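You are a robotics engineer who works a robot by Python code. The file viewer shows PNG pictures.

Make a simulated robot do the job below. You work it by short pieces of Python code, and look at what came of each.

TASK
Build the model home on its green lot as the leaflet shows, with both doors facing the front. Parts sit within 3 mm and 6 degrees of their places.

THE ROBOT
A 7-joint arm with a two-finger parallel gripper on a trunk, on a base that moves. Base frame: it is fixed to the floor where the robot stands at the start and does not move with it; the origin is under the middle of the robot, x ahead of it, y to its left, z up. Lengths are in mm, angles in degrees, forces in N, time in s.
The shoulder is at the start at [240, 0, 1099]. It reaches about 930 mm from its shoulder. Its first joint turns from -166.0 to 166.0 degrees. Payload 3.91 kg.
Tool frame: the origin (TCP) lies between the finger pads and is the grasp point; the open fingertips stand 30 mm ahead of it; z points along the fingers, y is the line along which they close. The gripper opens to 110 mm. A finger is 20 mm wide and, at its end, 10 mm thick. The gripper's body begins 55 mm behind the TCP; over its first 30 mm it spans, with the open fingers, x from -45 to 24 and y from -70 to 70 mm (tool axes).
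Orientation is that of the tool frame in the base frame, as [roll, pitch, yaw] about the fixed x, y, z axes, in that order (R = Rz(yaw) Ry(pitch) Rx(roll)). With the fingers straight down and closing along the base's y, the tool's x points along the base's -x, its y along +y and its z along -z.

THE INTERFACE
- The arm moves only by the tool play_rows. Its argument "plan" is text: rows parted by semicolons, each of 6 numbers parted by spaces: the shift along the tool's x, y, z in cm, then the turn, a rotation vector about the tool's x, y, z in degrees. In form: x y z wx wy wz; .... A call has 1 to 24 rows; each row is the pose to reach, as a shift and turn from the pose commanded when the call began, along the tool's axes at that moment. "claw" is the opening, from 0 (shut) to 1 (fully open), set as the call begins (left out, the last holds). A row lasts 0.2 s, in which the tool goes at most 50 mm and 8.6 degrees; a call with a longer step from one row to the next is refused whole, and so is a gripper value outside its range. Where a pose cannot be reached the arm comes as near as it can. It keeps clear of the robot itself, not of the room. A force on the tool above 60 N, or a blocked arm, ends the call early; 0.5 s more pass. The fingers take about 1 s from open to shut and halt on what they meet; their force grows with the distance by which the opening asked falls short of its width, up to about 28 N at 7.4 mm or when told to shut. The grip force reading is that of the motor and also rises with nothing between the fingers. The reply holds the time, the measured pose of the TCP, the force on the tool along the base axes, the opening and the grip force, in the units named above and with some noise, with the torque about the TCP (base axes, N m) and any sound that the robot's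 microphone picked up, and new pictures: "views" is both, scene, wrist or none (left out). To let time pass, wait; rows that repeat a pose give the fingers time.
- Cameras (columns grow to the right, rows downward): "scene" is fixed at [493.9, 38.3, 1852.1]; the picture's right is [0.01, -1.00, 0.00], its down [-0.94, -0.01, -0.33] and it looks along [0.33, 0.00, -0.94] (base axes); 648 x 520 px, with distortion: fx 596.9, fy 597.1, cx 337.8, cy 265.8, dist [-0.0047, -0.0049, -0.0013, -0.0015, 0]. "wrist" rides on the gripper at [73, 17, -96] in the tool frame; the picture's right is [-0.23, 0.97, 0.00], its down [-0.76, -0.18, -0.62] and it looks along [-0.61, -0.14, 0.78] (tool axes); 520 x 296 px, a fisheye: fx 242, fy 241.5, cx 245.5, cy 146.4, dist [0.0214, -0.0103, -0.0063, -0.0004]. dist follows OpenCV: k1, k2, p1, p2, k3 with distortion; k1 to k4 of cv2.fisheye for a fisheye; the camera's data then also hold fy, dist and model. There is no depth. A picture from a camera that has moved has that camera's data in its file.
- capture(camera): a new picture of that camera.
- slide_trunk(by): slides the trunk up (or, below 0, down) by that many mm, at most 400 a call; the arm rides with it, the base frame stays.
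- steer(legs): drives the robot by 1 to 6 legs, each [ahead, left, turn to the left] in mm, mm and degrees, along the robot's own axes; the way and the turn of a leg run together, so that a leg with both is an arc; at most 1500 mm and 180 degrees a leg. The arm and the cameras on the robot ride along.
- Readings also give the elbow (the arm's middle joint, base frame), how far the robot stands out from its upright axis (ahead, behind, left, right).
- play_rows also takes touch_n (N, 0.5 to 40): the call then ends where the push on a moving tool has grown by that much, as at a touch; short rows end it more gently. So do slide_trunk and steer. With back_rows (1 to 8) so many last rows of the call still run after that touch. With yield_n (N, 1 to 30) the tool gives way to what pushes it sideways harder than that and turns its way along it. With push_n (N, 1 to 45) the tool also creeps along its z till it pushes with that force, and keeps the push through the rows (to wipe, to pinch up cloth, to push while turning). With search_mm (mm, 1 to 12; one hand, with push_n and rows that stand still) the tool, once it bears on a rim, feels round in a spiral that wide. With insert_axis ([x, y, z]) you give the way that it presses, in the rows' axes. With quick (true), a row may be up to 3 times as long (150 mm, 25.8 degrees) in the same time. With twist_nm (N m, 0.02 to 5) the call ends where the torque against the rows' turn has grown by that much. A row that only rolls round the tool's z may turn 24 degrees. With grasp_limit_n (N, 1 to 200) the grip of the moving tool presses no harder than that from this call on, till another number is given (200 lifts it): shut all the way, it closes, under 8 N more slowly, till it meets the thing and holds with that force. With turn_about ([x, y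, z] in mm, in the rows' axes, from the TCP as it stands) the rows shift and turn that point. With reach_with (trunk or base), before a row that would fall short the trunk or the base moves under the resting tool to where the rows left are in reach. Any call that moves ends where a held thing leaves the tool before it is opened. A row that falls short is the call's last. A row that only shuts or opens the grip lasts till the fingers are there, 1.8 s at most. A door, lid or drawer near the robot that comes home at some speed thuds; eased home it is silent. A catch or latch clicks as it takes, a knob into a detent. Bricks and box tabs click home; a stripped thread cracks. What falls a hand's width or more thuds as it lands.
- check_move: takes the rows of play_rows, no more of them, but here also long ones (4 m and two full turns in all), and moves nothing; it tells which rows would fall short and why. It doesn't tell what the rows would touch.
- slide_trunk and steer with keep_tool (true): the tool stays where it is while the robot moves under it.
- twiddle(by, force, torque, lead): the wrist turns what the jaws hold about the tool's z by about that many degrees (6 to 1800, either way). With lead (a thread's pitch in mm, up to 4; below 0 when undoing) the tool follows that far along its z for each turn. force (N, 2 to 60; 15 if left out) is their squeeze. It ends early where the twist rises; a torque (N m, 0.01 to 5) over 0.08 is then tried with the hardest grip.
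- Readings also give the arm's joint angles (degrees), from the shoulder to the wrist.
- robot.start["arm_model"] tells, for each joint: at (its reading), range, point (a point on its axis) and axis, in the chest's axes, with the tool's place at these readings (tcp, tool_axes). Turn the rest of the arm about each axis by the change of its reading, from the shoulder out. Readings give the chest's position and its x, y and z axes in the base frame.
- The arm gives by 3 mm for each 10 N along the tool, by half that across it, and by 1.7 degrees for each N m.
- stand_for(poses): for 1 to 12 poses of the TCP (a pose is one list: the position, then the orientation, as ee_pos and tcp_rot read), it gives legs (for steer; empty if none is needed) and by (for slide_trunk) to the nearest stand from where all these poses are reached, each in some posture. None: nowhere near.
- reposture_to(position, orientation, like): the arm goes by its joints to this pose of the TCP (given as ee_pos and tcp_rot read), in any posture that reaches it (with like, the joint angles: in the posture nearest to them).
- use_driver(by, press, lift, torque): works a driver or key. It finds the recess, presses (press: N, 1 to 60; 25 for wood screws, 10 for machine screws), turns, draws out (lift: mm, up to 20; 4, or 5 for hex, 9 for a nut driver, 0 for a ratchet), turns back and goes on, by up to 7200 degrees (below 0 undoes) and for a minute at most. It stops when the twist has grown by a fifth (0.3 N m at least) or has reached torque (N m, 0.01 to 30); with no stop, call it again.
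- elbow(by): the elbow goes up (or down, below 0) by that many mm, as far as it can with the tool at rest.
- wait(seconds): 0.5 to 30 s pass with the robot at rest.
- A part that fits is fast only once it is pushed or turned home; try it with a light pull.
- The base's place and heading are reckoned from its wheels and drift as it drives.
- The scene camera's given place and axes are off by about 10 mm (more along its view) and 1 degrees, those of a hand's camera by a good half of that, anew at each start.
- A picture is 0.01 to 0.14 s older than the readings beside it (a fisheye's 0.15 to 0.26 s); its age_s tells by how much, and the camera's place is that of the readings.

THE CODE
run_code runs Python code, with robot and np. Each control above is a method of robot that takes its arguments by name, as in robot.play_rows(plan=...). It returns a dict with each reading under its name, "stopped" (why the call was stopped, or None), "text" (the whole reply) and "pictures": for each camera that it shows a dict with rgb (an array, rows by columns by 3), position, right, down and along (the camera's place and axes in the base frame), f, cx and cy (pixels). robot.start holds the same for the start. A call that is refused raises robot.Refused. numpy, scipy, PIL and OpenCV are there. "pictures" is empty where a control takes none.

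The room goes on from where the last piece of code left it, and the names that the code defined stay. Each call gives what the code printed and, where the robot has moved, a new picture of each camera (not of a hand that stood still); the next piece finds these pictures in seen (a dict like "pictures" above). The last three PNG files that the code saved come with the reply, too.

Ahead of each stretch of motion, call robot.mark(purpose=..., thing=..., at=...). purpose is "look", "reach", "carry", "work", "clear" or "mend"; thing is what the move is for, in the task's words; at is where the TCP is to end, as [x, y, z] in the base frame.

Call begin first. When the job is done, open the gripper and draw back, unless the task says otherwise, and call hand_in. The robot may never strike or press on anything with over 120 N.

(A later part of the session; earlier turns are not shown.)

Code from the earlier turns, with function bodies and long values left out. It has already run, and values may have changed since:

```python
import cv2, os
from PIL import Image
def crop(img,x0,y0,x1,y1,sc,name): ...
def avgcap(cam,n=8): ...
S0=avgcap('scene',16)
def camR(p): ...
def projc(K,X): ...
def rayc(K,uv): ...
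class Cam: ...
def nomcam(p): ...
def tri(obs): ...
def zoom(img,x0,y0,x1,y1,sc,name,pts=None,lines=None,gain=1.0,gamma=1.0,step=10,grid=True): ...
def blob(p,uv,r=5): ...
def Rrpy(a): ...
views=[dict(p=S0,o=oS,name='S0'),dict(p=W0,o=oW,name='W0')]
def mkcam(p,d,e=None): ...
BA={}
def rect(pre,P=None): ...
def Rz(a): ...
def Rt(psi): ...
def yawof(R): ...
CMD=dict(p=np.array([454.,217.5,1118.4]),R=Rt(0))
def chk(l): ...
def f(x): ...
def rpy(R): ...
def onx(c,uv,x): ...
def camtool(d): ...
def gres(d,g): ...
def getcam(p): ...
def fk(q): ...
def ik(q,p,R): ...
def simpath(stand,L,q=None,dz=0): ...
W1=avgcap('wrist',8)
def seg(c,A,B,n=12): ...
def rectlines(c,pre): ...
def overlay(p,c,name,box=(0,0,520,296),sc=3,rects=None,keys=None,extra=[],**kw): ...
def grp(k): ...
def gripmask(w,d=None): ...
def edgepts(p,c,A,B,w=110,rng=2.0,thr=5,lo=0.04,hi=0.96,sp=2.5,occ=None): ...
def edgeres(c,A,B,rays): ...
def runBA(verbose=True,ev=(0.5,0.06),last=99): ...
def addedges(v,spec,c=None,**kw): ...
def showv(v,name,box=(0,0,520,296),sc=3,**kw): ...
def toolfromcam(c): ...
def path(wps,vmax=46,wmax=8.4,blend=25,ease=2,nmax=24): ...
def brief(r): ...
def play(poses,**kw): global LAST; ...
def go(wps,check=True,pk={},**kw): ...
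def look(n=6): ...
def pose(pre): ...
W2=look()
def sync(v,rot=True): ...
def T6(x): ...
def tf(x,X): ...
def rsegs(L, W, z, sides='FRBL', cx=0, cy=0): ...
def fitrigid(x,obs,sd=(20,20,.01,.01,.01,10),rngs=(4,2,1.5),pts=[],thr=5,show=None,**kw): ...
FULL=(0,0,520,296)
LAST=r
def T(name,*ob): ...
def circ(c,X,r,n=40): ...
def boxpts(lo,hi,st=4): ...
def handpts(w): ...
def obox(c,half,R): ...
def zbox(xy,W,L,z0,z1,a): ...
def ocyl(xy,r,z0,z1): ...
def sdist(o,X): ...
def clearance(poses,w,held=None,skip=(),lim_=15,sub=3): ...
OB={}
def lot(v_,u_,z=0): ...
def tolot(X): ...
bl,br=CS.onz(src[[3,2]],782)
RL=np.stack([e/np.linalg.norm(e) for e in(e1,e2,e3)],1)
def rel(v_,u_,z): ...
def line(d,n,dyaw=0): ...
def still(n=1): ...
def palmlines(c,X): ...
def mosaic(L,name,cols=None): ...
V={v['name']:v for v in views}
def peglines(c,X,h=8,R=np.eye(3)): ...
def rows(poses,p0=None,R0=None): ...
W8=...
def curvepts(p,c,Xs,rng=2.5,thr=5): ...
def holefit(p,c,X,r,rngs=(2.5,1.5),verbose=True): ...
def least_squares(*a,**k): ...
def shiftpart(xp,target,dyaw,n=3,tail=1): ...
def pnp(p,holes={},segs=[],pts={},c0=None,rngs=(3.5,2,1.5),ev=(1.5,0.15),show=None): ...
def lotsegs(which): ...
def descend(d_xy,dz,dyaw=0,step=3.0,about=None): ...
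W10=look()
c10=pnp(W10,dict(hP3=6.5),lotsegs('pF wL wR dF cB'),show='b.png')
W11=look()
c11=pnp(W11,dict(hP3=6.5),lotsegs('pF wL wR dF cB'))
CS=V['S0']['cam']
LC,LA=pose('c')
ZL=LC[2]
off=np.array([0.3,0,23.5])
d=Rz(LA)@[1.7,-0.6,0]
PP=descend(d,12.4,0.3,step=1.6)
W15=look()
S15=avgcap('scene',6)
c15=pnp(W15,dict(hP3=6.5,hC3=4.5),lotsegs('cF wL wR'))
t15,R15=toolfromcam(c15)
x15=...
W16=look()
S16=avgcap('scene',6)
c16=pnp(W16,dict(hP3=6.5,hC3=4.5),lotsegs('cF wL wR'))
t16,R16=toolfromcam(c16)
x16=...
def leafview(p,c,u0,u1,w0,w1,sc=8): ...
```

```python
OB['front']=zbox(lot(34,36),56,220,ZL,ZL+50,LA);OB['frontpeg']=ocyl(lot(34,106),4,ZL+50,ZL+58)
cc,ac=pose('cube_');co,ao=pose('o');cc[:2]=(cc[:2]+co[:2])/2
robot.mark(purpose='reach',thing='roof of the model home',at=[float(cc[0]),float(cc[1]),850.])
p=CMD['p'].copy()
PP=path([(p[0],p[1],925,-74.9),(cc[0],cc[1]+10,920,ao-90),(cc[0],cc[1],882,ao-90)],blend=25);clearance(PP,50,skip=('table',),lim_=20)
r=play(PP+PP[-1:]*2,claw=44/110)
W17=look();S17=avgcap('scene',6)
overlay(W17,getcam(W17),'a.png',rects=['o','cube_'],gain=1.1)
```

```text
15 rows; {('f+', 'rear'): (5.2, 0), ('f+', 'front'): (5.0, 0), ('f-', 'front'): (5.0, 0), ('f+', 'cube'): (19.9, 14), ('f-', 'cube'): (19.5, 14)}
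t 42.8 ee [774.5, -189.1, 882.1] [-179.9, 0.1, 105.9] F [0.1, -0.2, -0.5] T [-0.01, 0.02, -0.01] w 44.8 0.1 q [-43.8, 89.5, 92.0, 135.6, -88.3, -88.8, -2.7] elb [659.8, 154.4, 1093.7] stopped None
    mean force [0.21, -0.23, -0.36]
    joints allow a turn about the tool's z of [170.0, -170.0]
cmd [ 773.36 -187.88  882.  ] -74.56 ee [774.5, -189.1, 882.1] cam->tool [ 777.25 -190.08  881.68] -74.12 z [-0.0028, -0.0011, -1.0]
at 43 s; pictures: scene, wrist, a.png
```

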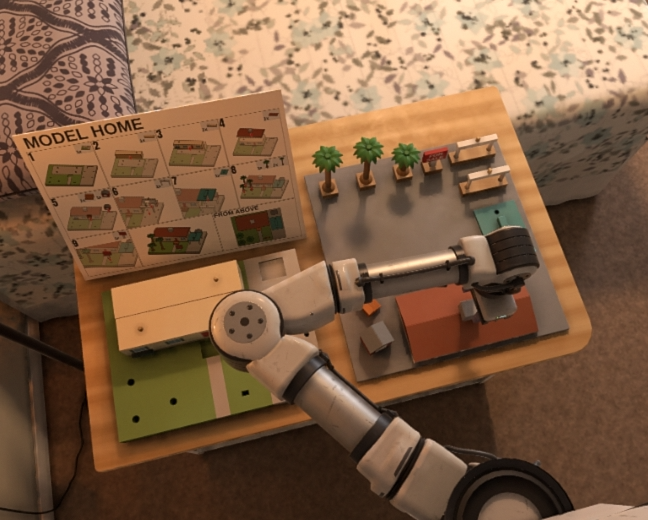

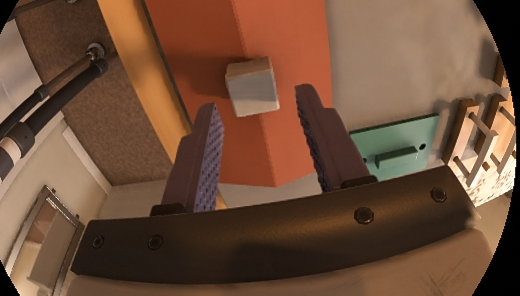

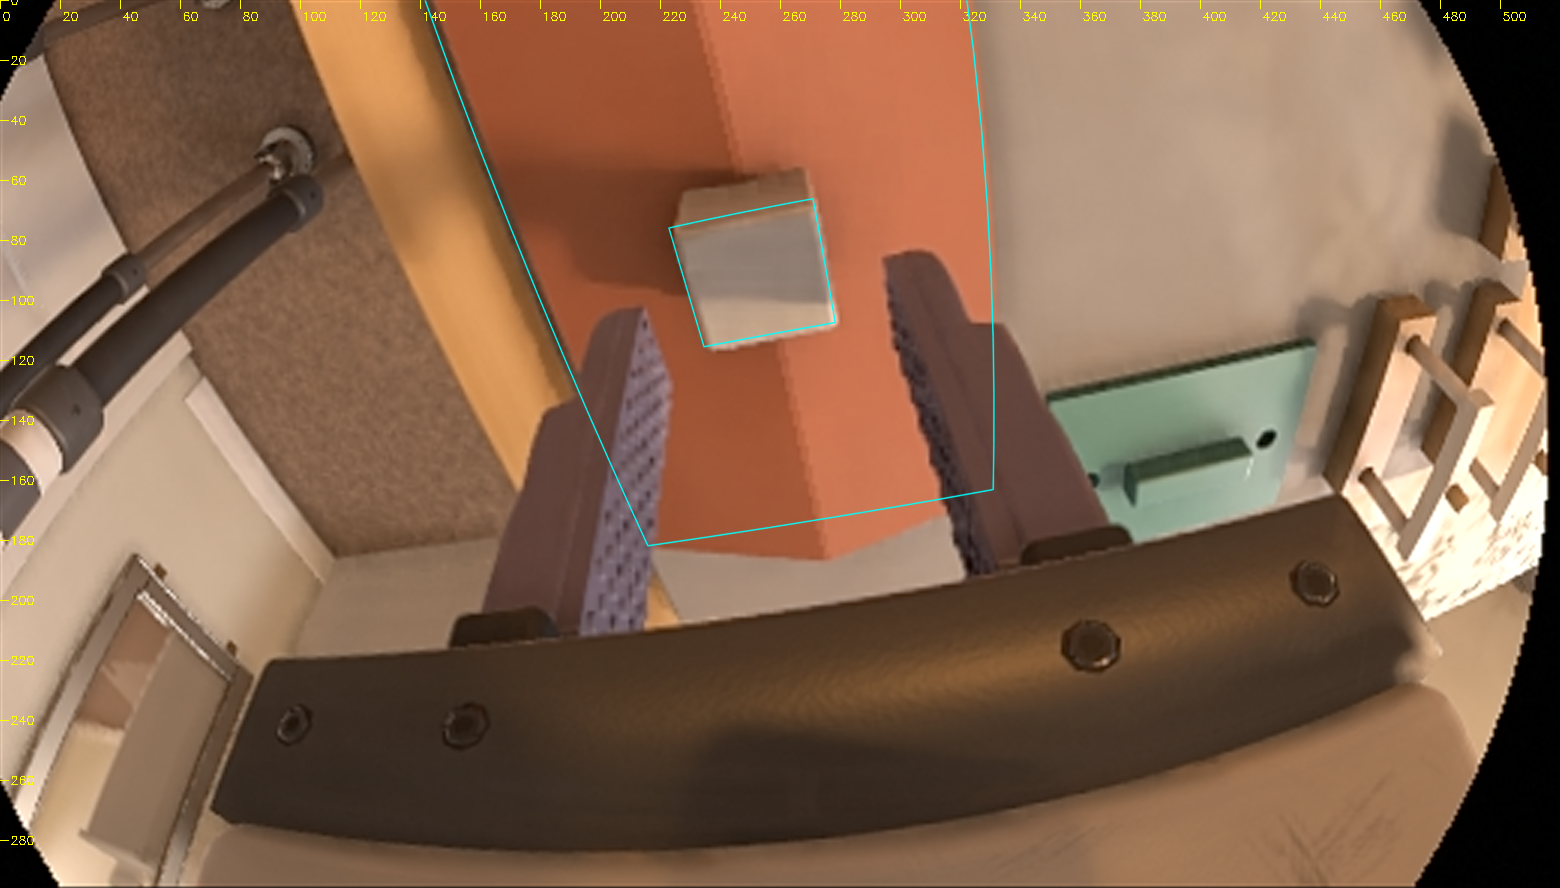

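```python
v=V['W17']=dict(p=W17,name='W17',st=1,ev=(0.9,0.12),o=dict(ridge_R=(275,186.3)));views.append(v)
addedges(v,dict(o='FB',cube_='FRB'),c=getcam(W17),rng=2.5)
runBA(False);addedges(v,dict(o='FB',cube_='FRBL'),rng=1.5);runBA(last=1)
CS=V['S0']['cam'];LC,LA=pose('c');ZL=LC[2]
for q in ['c','o','cube_']: rect(q)
print(BA['P']['ridge_L'],BA['P']['ridge_R']);sync(v)
zoom(W17,340,80,520,200,8,'a.png',gain=1.1)
zoom(S17,100,250,260,365,9,'b.png',gain=1.1,lines=peglines(CS,lot(34,106,50))+peglines(CS,lot(90,-34,50)))
```

```text
W17 e [-0.88  0.88  0.72 -0.    0.11  0.01] {} {'cube_FL-cube_FR': (0.0, 0.5)}
ds [ 9.04  8.31  9.7   0.32 -0.21 -0.29] [2.48 2.75 1.75 0.14 0.13 0.11]
dw [-6.85  0.49  6.26 -0.77 -0.04  0.05] [0.18 0.55 0.98 0.06 0.06 0.07] grip rms 0.82 st [[-5.5   1.17  0.44]]
cube 836.6(1.1) eave 796.4(1.1) half 836.4(1.1) k 802.3(1.2) k3 802.2(1.3) lot 802.3(1.1) ridge 814.7(1.2) sheave 820.3(1.1) stop 805.4(1.1) tray 784.3(2.0)
c ctr [712.36 265.48 802.31] size 360.5 270.4 ang 15.26 15.26
o ctr [ 773.13 -188.22  796.41] size 231.7 124.4 ang 15.49 15.49
cube_ ctr [ 773.83 -188.15  836.59] size 29.4 29.4 ang 15.87 15.85
[741.98 -77.14 814.72] [ 803.77 -299.76  814.72]
vision tool [ 776.2  -189.2   882.38] -74.12 [-0.0047, -0.0012, -1.0] cmd [ 773.36 -187.88  882.  ] -74.56
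at 43 s; pictures: a.png, b.png
```

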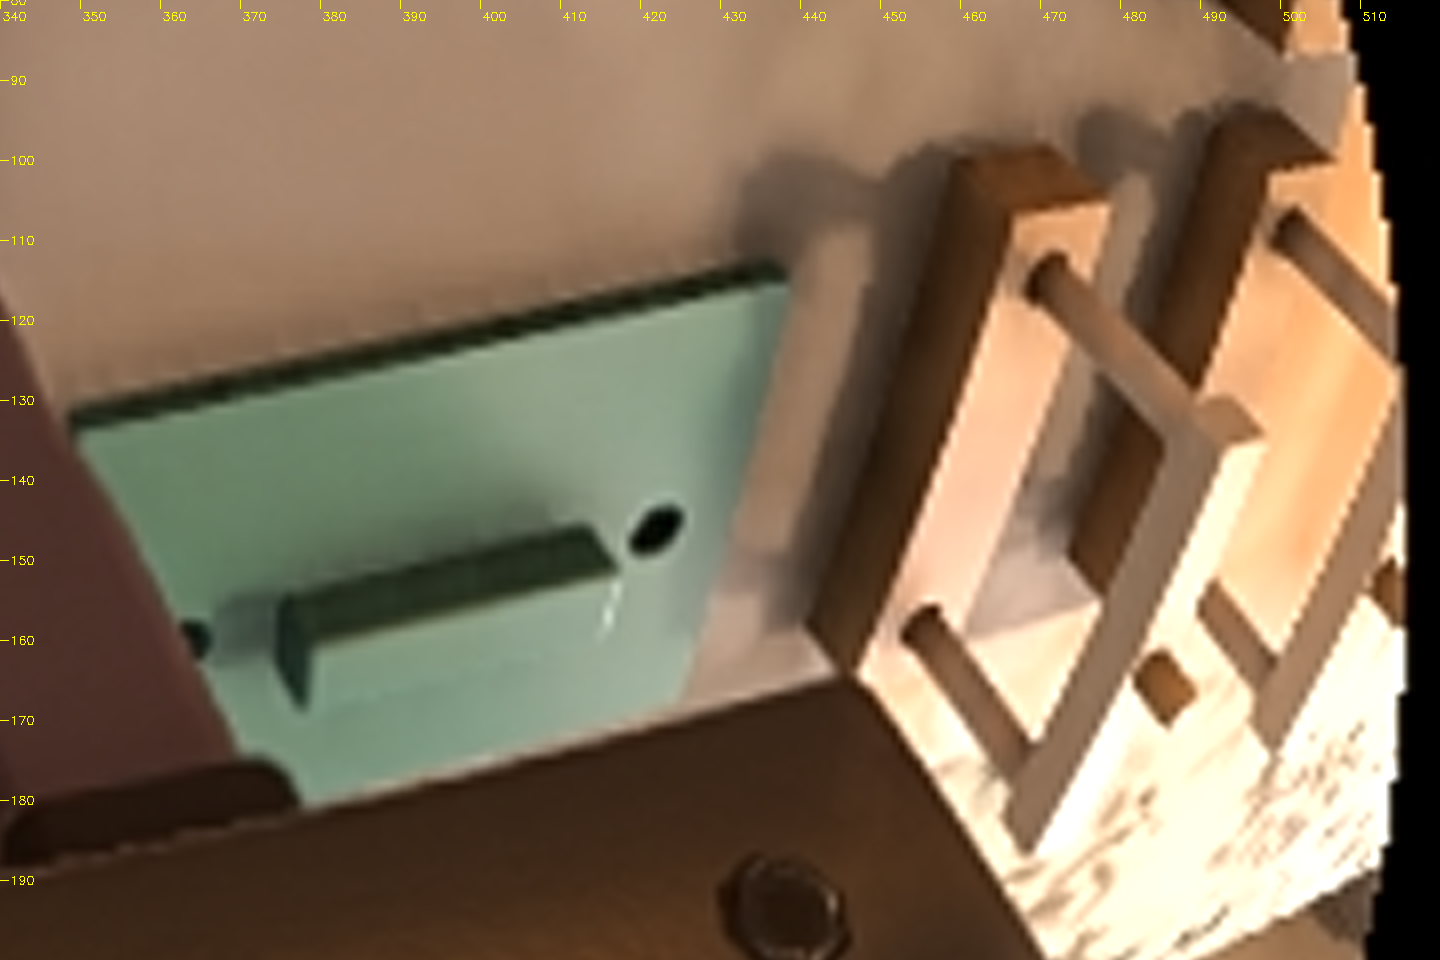

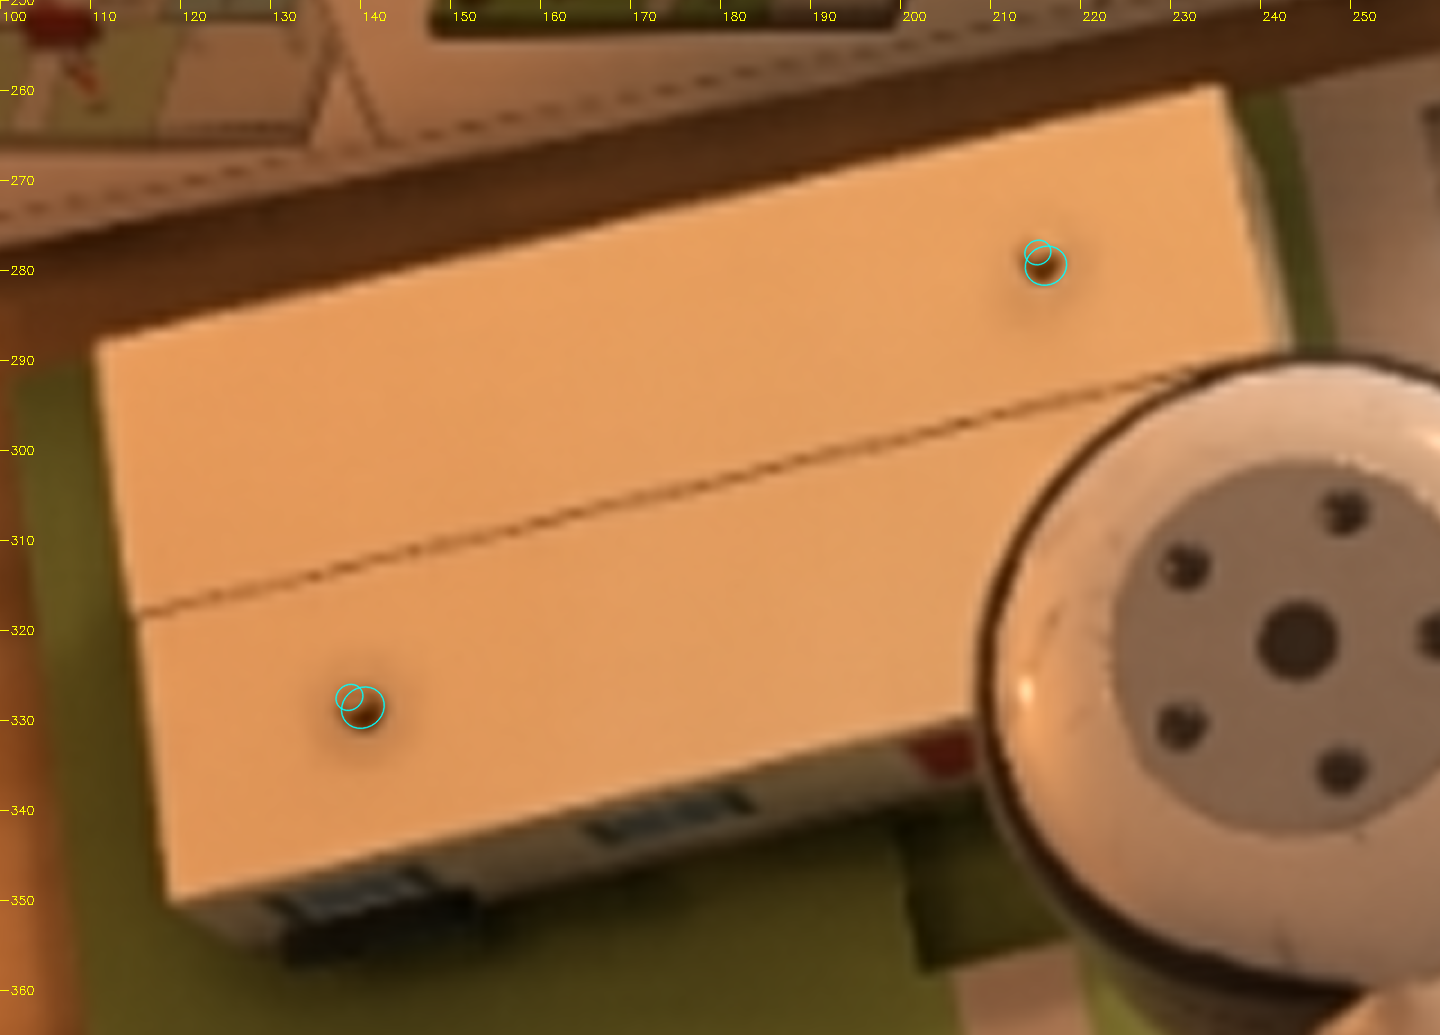

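```python
cc,ac=pose('cube_');co,ao=pose('o');cc[:2]=(cc[:2]+co[:2])/2
PP=path([(cc[0],cc[1],872,ao-90),(cc[0],cc[1],850.5,ao-90)],vmax=12,ease=1,blend=4)
r=play(PP+PP[-1:])
r=play(still(2),claw=0)
W18=look(4);c18=getcam(W18);t18,R18=toolfromcam(c18)
ROOFS=dict(eF=((-62,116,10),(-62,-116,10)),eB=((62,-116,10),(62,116,10)),gRF=((-62,-116,10),(0,-116,28)),gRB=((0,-116,28),(62,-116,10)),gLF=((0,116,28),(-62,116,10)),gLB=((62,116,10),(0,116,28)),rL=((0,116,28),(0,30,28)),rR=((0,-50,28),(0,-116,28)))
def roofsegs(w): return [ROOFS[k] for k in w.split()]
x18=fitrigid([co[0],co[1],786.4,0,0,ao],[(W18,c18,roofsegs('eF eB rL rR')+rsegs(30,30,50,'RL'))],sd=(3,3,2,.1,.1,2),show={0:('a.png',FULL,3)});off=R18.T@(x18[:3]-t18);print('in hand',off)
```

```text
t 43.9 ee [771.4, -187.7, 850.2] [-179.8, 0.0, 105.3] F [0.4, 0.2, 0.9] T [0.01, 0.02, 0.0] w 44.8 0.0 q [-44.1, 87.2, 97.0, 135.8, -83.2, -87.1, -2.4] elb [656.6, 156.2, 1080.2] stopped None
    joints allow a turn about the tool's z of [170.0, -170.0]
t 44.9 ee [771.4, -187.8, 850.5] [-179.9, 0.0, 105.3] F [0.2, 0.4, 0.2] T [0.01, -0.06, 0.05] w 29.5 28.6 q [-44.1, 87.2, 97.0, 135.8, -83.1, -87.1, -2.4] elb [656.6, 156.2, 1080.2] stopped None
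    mean force [0.15, -0.08, -0.01]
    joints allow a turn about the tool's z of [170.0, -170.0]
cmd [ 773.48 -188.19  850.5 ] -74.51 ee [771.4, -187.8, 850.5] cam->tool [ 772.58 -188.06  850.91] -74.55 z [-0.0009, -0.0028, -1.0]
fit [ 772.23 -188.21  787.4     0.07   -0.19   15.6 ] sd [0.06 0.11 0.11 0.08 0.1  0.07] [(0, 27, -0.01), (0, 33, 0.09), (0, 12, 1.34), (0, 11, 1.02), (0, 20, -0.43), (0, 18, -0.29)]
in hand [ 0.1  -0.28 63.51]
at 45 s; pictures: scene, wrist, a.png
```

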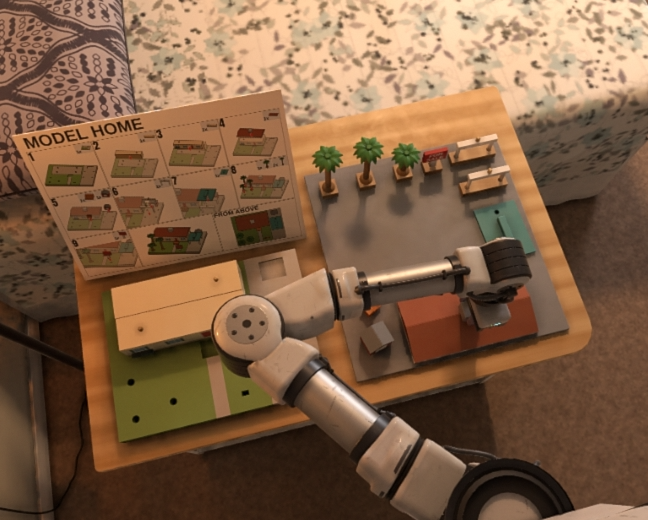

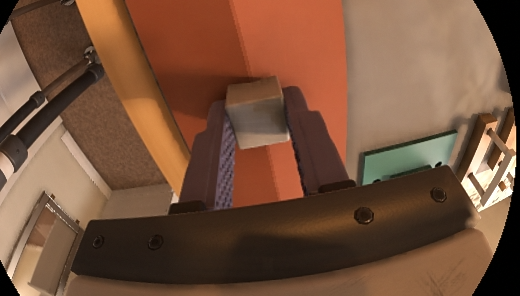

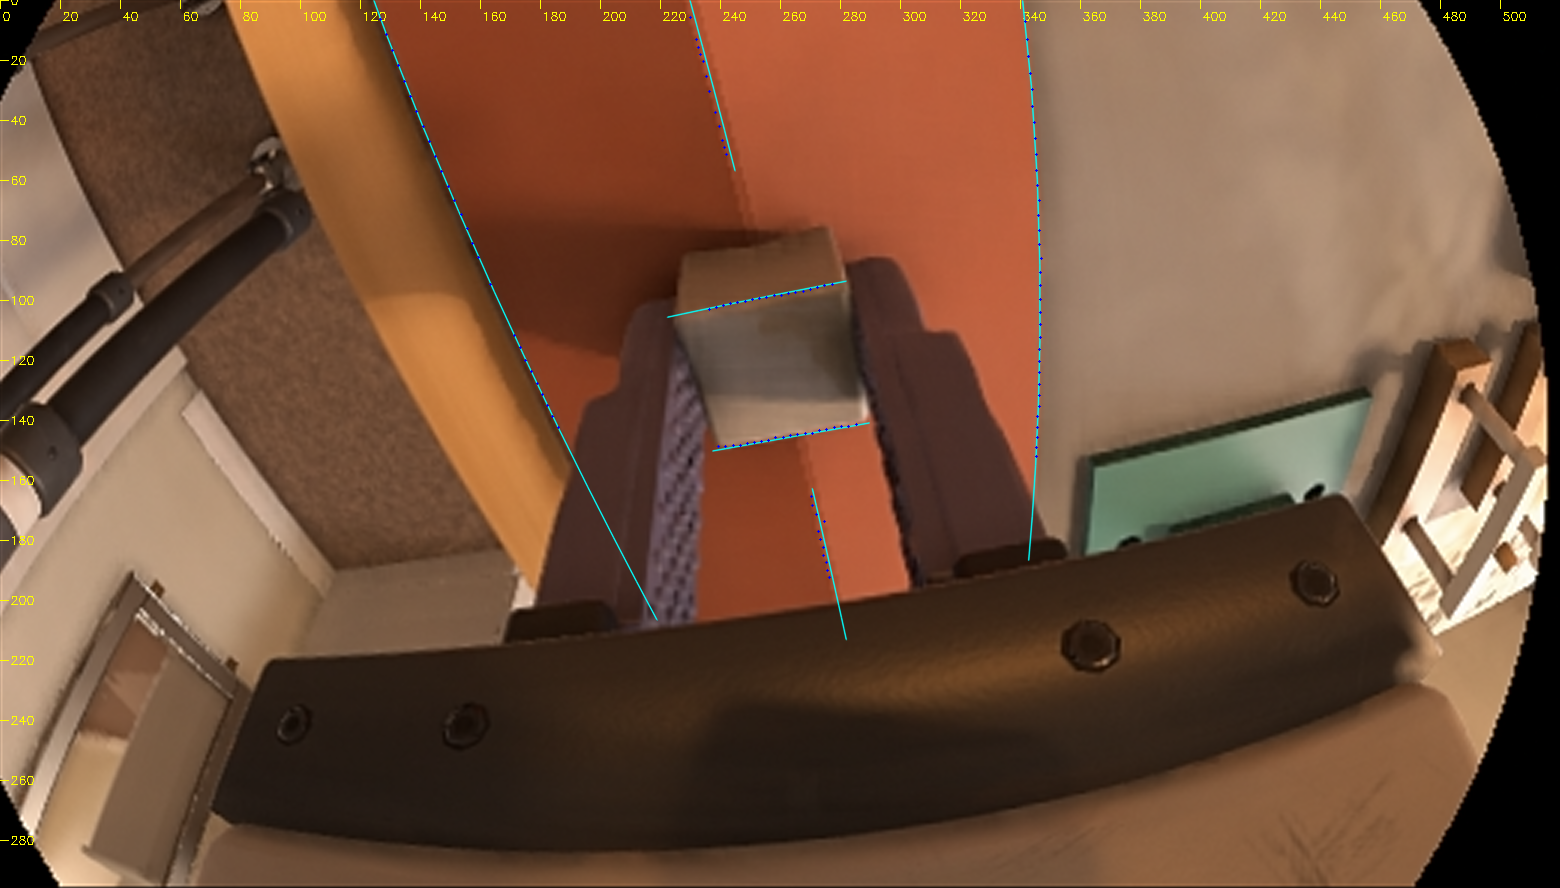

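```python
OB.pop('roof');OB.pop('cube')
off=np.array([0.1,-0.2,63.9]);ROOFP=boxpts((-62,-116,0),(62,116,12),8);SW=np.array([[0,1,0],[1,0,0],[0,0,-1.]]);held=ROOFP@SW+off
psiP=LA-90;tp=lot(62,36,50)-Rt(psiP)@off
robot.mark(purpose='carry',thing='roof of the model home',at=tp.round(1).tolist())
p=CMD['p'].copy()
PP=path([(p[0],p[1],950,psiP),(tp[0],tp[1],950,psiP),(tp[0],tp[1],tp[2]+13,psiP)],vmax=40,blend=35);clearance(PP,30,held,skip=('table',),lim_=25)
r=play(PP+PP[-1:]*2)
W19=look();S19=avgcap('scene',6)
c19=pnp(W19,dict(hP3=6.5,hP2=6.5),lotsegs('cF wL wR'));sync(dict(cam=c19));t19,R19=toolfromcam(c19)
x19=fitrigid(np.r_[t19+R19@off,0,0,LA],[(S19,CS,roofsegs('eF eB gRF gRB gLF gLB')),(W19,c19,roofsegs('eF eB')+rsegs(29.6,30,50,'RL'))],sd=(3,3,1,.5,.5,3),rngs=(3,2,1.5),show={0:('a.png',(70,220,290,370),7),1:('b.png',FULL,3)})
print('roof in lot',tolot(x19[:3]),x19[5]-LA,'in hand',R19.T@(x19[:3]-t19))
```

```text
18 rows; {('held', 'rearpeg'): (5.2, 17), ('held', 'frontpeg'): (5.1, 17), ('held', 'rear'): (13.2, 17), ('held', 'front'): (13.1, 17)}
t 49.0 ee [763.9, 316.2, 928.7] [-179.9, 0.0, 105.2] F [0.0, -0.4, -1.7] T [0.0, 0.03, 0.01] w 29.5 28.0 q [-84.9, 88.1, 83.2, 91.0, -88.2, -96.8, 83.8] elb [416.5, 227.7, 1091.6] stopped None
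    mean force [0.19, -0.37, -1.87]
    joints allow a turn about the tool's z of [80.0, -260.0]
cmd [762.92 316.48 929.21] -74.74 ee [763.9, 316.2, 928.7] cam->tool [763.38 315.67 927.34] -74.88 z [0.0025, 0.0008, -1.0]
pnp e [ 0.52  1.16  1.29 -0.    0.04 -0.02] [[0.2, 0.0], [-0.1, -0.0]] [(59, -0.12), (30, 0.18), (30, -0.16)]
vision tool [763.8  316.82 928.63] -74.9 [0.0018, 0.0007, -1.0] cmd [762.92 316.48 929.21] -74.74
fit [764.07 316.39 864.83   0.14   0.47  15.35] sd [0.05 0.1  0.11 0.12 0.15 0.06] [(0, 47, -0.01), (0, 36, -0.1), (0, 15, 0.21), (0, 5, 1.35), (0, 12, -0.41), (0, 10, 0.01), (1, 31, 0.14), (1, 33, 0.09), (1, 19, -0.61), (1, 15, -0.2)]
roof in lot [63.28 35.51 62.51] 0.09234545221780976 in hand [-0.5   0.02 63.81]
at 49 s; pictures: scene, wrist, a.png, b.png
```

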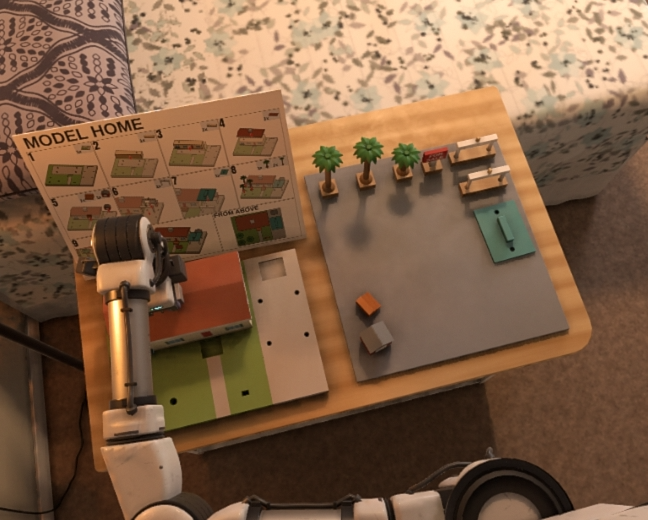

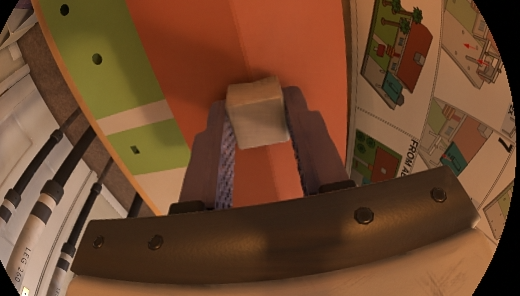

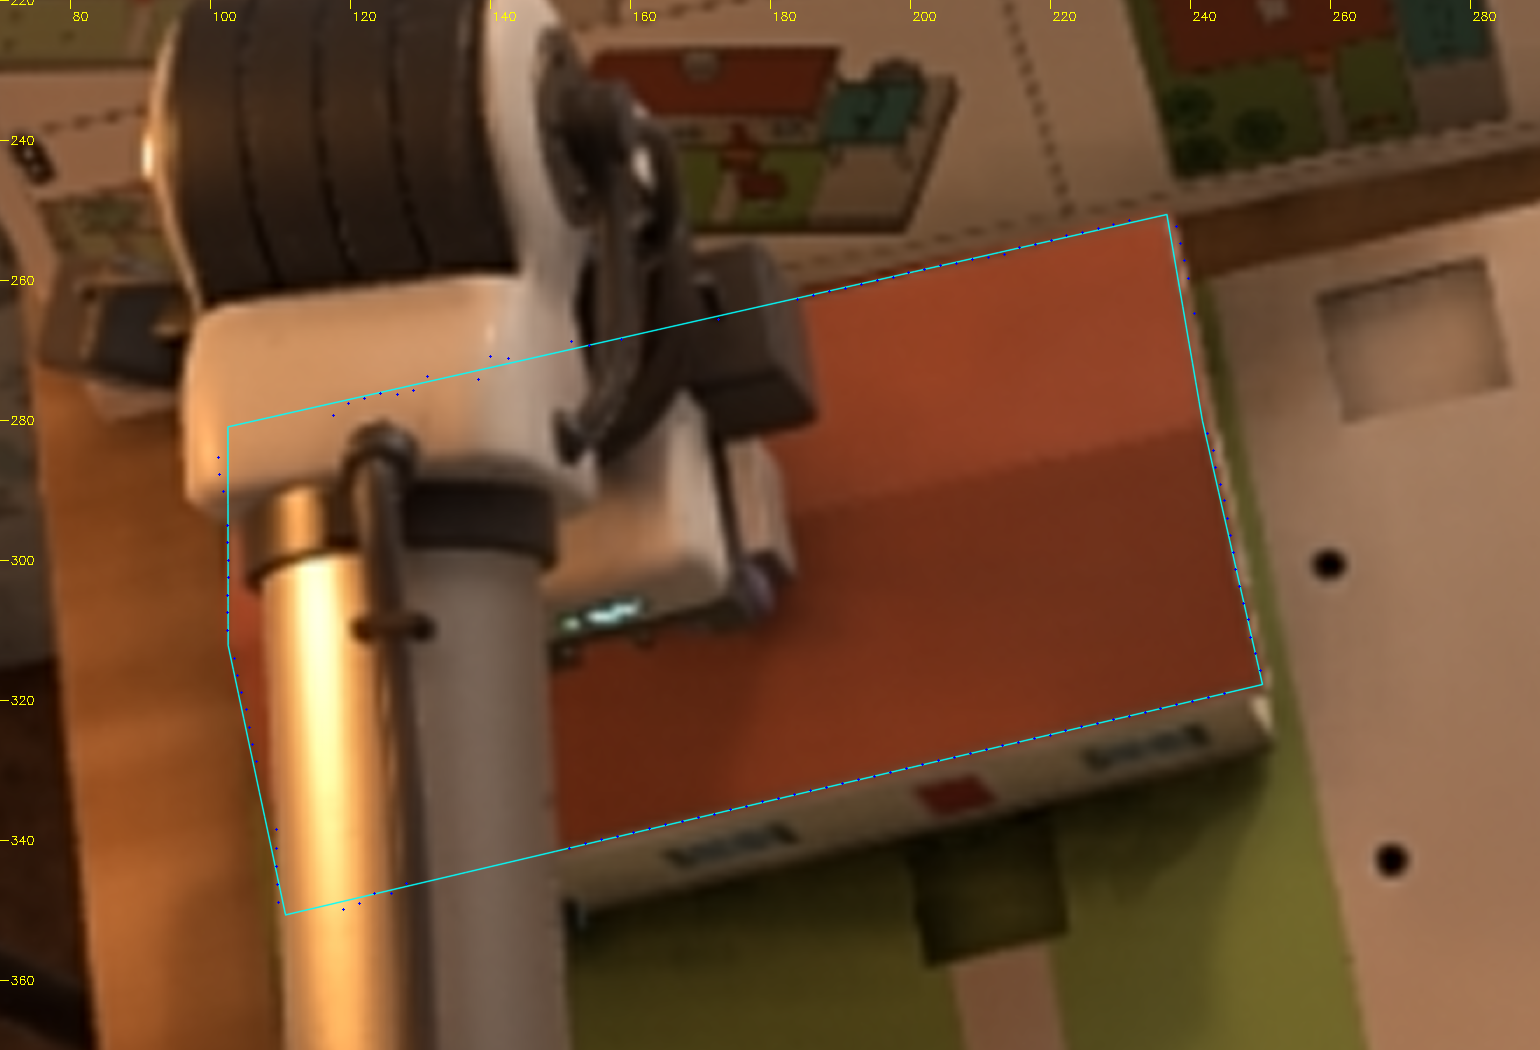

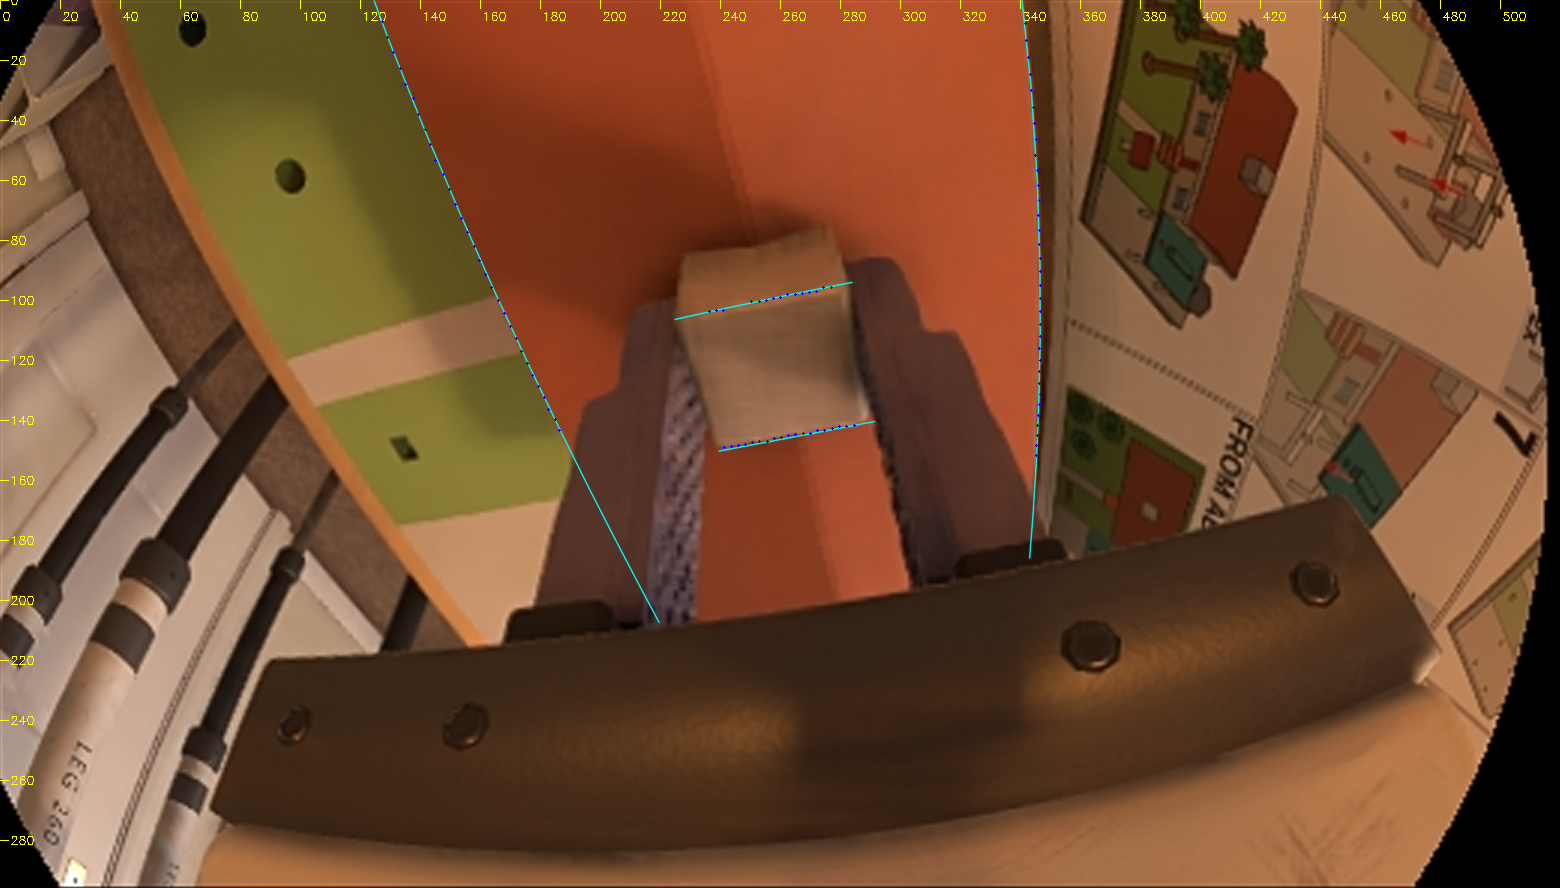

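```python
d=Rz(LA)@[-1.0,0.4,0]
PP=descend(d,14.5,0,step=2)
r=play(PP+PP[-1:],touch_n=10)
W20=look();S20=avgcap('scene',6)
c20=pnp(W20,dict(hP3=6.5,hP2=6.5),lotsegs('cF wL wR'));t20,R20=toolfromcam(c20);print(t20)
x20=fitrigid(np.r_[t20+R20@off,0,0,LA],[(S20,CS,roofsegs('eF eB gRF gLF gLB')),(W20,c20,roofsegs('eF eB')+rsegs(29.6,30,50,'RL'))],sd=(3,3,1,.5,.5,3),rngs=(3,2,1.5))
print('roof in lot',tolot(x20[:3]),x20[5]-LA,'in hand',R20.T@(x20[:3]-t20))
```

```text
t 51.2 ee [763.0, 316.0, 917.3] [-179.9, 0.1, 105.2] F [0.6, 0.0, 4.0] T [-0.08, 0.13, -0.07] w 29.5 28.3 q [-85.0, 87.1, 83.9, 91.0, -87.2, -96.2, 84.0] elb [416.8, 229.0, 1087.2] stopped None
    joints allow a turn about the tool's z of [80.0, -260.0]
cmd [762.73 316.94 914.13] -74.9 ee [763.0, 316.0, 917.3] cam->tool [763.55 316.5  915.62] -74.81 z [-0.0008, 0.0011, -1.0]
pnp e [-0.2   0.84  0.29 -0.03  0.03 -0.05] [[0.2, -0.0], [-0.0, 0.0]] [(56, -0.12), (31, 0.2), (30, -0.15)]
[763.24 317.27 915.94]
fit [762.97 317.18 852.45   0.01  -0.12  15.4 ] sd [0.07 0.1  0.11 0.13 0.19 0.06] [(0, 37, -0.02), (0, 32, 0.12), (0, 15, 0.19), (0, 13, -0.11), (0, 11, -0.01), (1, 31, 0.06), (1, 33, 0.0), (1, 19, -0.22), (1, 18, -0.3)]
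roof in lot [62.43 36.56 50.14] 0.1385855523736037 in hand [-0.07 -0.21 63.49]
at 51 s; pictures: scene, wrist
```

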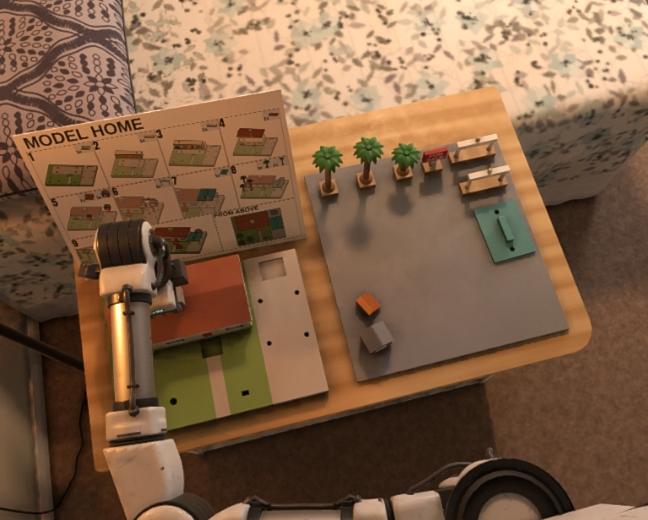

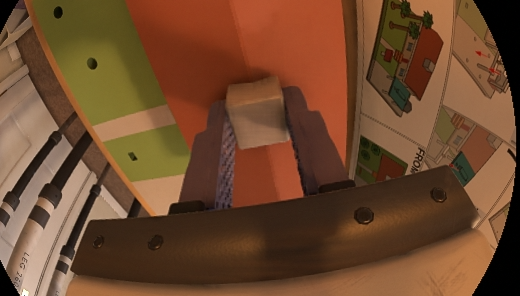

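```python
P=BA['P'];print(P['stop_a'],P['stop_b'],np.linalg.norm(P['stop_a']-P['stop_b']))
C4,C6,C12,C2=[V[k]['cam'] for k in('W4','W6','W12','W2')]
e=P['stop_a']-P['stop_b'];ay=np.degrees(np.arctan2(e[1],e[0]))-90;ay%=360;mid=(P['stop_a']+P['stop_b'])/2;print(ay)
for nm,ob in dict(t3a=[(C4,(453,84.7)),(C6,(462.5,97.5)),(C12,(101.5,34.6))],t2a=[(C4,(448.7,74.3)),(C6,(457.5,85.7)),(C12,(113,39.8))],t1a=[(C4,(444.3,64)),(C6,(453.3,74)),(C12,(124,45.5))],t3b=[(C4,(425,101.7)),(C6,(432,116.3))],t1b=[(C12,(151,10.5)),(C2,(360,104.5))],b1a=[(C4,(440,61.5)),(C6,(448,71.3)),(C2,(380,90))]).items():
    X=T(nm,*ob);print('   ',Rz(-ay)@(X-mid))
c8=V['W8']['cam']
mosaic([(W8,120,80,180,135,12,dict(gain=1.5)),(W11,105,100,170,155,12,dict(gain=1.5))],'a.png')
mosaic([(S0,250,250,292,286,18,dict(gain=1.2)),(W1,243,128,280,158,18,dict(gain=1.1)),(W2,283,178,320,202,18,dict(gain=1.1))],'b.png')
```

```text
[764.   -12.42 805.36] [790.21  12.23 805.36] 35.98122828076589
133.26200358339256
t3a [772.51 -21.07 805.92] [array([0.2, 0. ]), array([-0.1, -0.1]), array([ 0.1, -0.2])]
    [-12.13  17.72   0.56]
t2a [778.46 -27.75 800.15] [array([-0.1, -0.1]), array([0.2, 0.1]), array([ 0.1, -0.1])]
    [-21.07  17.97  -5.2 ]
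t1a [784.78 -34.72 795.54] [array([-0.1, -0.2]), array([0.1, 0.3]), array([-0.,  0.])]
    [-30.47  18.14  -9.81]
t3b [803.53   1.4  809.51] [array([ 0.1, -0.1]), array([-0.2,  0.1])]
    [-17.02 -20.27   4.15]
t1b [810.86  -9.57 794.37] [array([ 0.3, -0.2]), array([ 0.2, -0. ])]
    [-30.03 -18.09 -10.99]
b1a [786.74 -34.35 790.68] [array([-0.4, -0. ]), array([0.4, 0.2]), array([-0. , -0.1])]
    [-31.55  16.46 -14.68]
at 51 s; pictures: a.png
```

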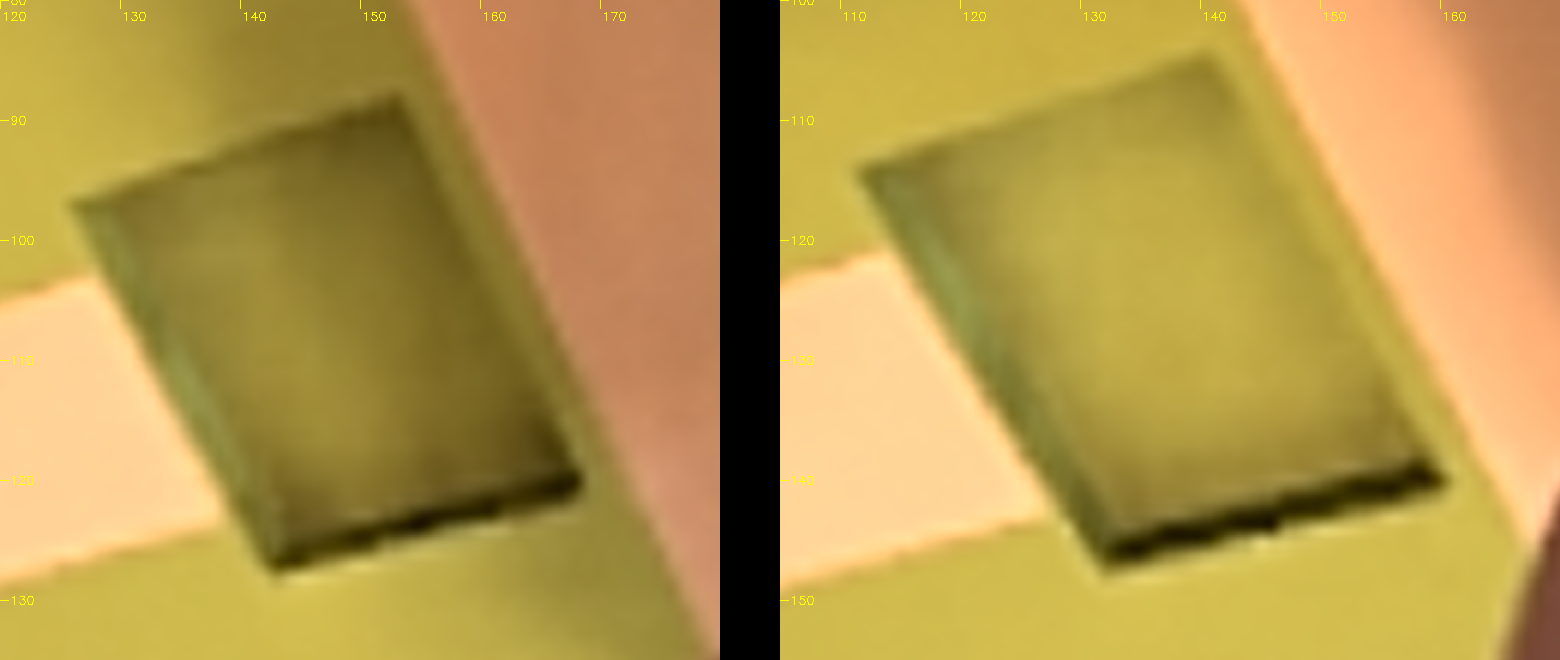

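View /workdir/runs/start0/b.png

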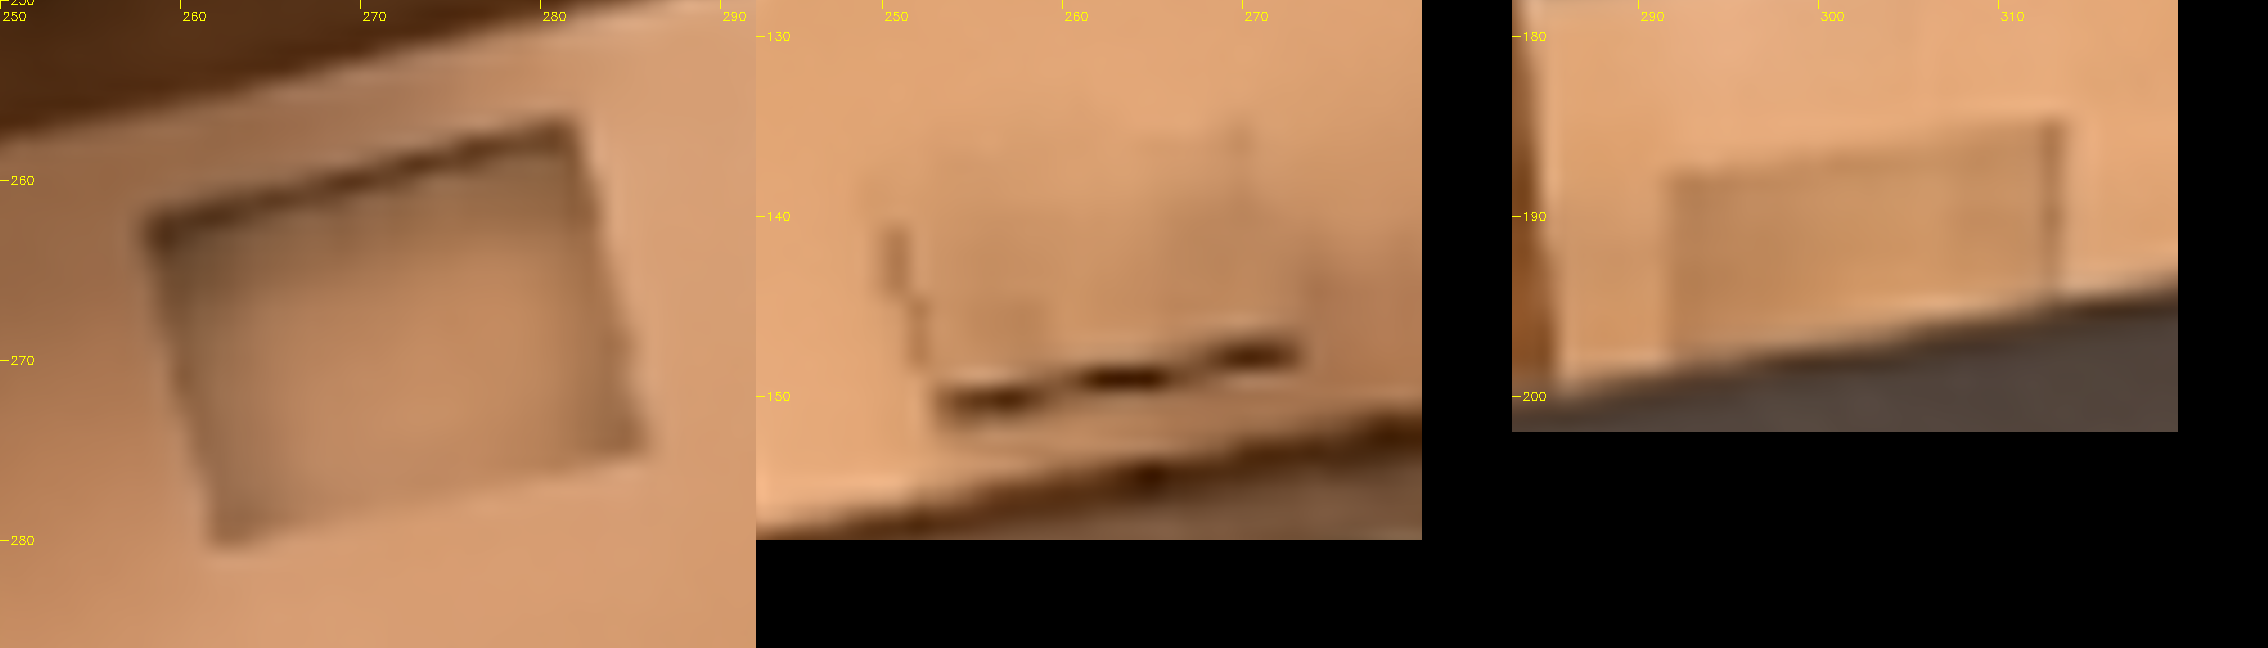

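```python
print(tolot(c8.onz([(125.7,96.8),(153.6,87.2),(168.8,121),(142.5,128.2)],ZL)))
print(tolot(c11.onz([(111,114.2),(141.2,103.8),(160.8,140.5),(131.7,148.2)],ZL)))
print(tolot(CS.onz([(202.3,358.5),(199,341.3),(219.8,336.3),(222.8,353.5)],ZL)))
print('shed recess',tolot(CS.onz([(261.8,280.7),(257.7,261.8),(282,256.3),(286.3,275)],ZL)))
xs=np.r_[mid[:2]+(Rz(ay)@[-15,0,0])[:2],786.3,0,0,ay];print(xs)
p=CMD['p']
r=chk([(p[0],p[1],965,-75),(765,200,965,0),(775,90,940,70),(xs[0],xs[1],890,ay),(xs[0],xs[1],820,ay)])
r=chk([(p[0],p[1],965,-75),(765,200,965,-125),(775,90,940,-175),(xs[0],xs[1],890,ay-360),(xs[0],xs[1],820,ay-360)])
simpath((210,-194,15),[(p[0],p[1],965,-75),(xs[0],xs[1],890,100),(xs[0],xs[1],820,100),(720,-25,840,31)],q=np.array(LAST['joint angles']))
```

```text
[[-29.11  21.65   0.  ]
 [  2.47  22.22   0.  ]
 [  1.83 -15.06   0.  ]
 [-29.11 -15.74   0.  ]]
[[-28.62  21.78   0.  ]
 [  2.9   22.04   0.  ]
 [  2.54 -14.97   0.  ]
 [-29.04 -15.67   0.  ]]
[[-29.45  21.16   0.  ]
 [  2.24  21.79   0.  ]
 [  2.38 -15.47   0.  ]
 [-29.28 -15.23   0.  ]]
shed recess [[  86.51 -108.2     0.  ]
 [ 124.5  -108.08    0.  ]
 [ 124.4  -154.04    0.  ]
 [  86.59 -154.07    0.  ]]
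[787.39 -11.02 786.3    0.     0.   133.26]
would fall short: row 5 (row 5: joint 2, 7 at its end (1 is at the shoulder); short by 59.0 mm and 1.0 degrees; another posture of the arm reaches the last pose; with reach_with the robot looks for a place from which the rows are in reach)
would fall short: row 4, 5 (row 4: joint 7 at its end (1 is at the shoulder); short by 24.0 mm and 12.0 degrees; another posture of the arm reaches the last pose; with reach_with the robot looks for a place from which the rows are in reach)
[762.73 316.94 965.   -75.  ] [ -84.   91.   80.   91.  -91. -100.   84.] 0.0 elbow [ 417.  229. 1109.]
[787.39 -11.02 890.   100.  ] [ -69.   85.   88.  130.  -87.  -95. -146.] 0.0 elbow [ 512.  222. 1068.]
[787.39 -11.02 820.   100.  ] [ -70.   80.   98.  129.  -77.  -90. -145.] 0.1 elbow [ 507.  218. 1034.]
[720. -25. 840.  31.] [-77.  88. 100. 142. -81. -86. -81.] 0.1 elbow [ 464.  229. 1077.]
at 51 s; pictures: scene, wrist
```

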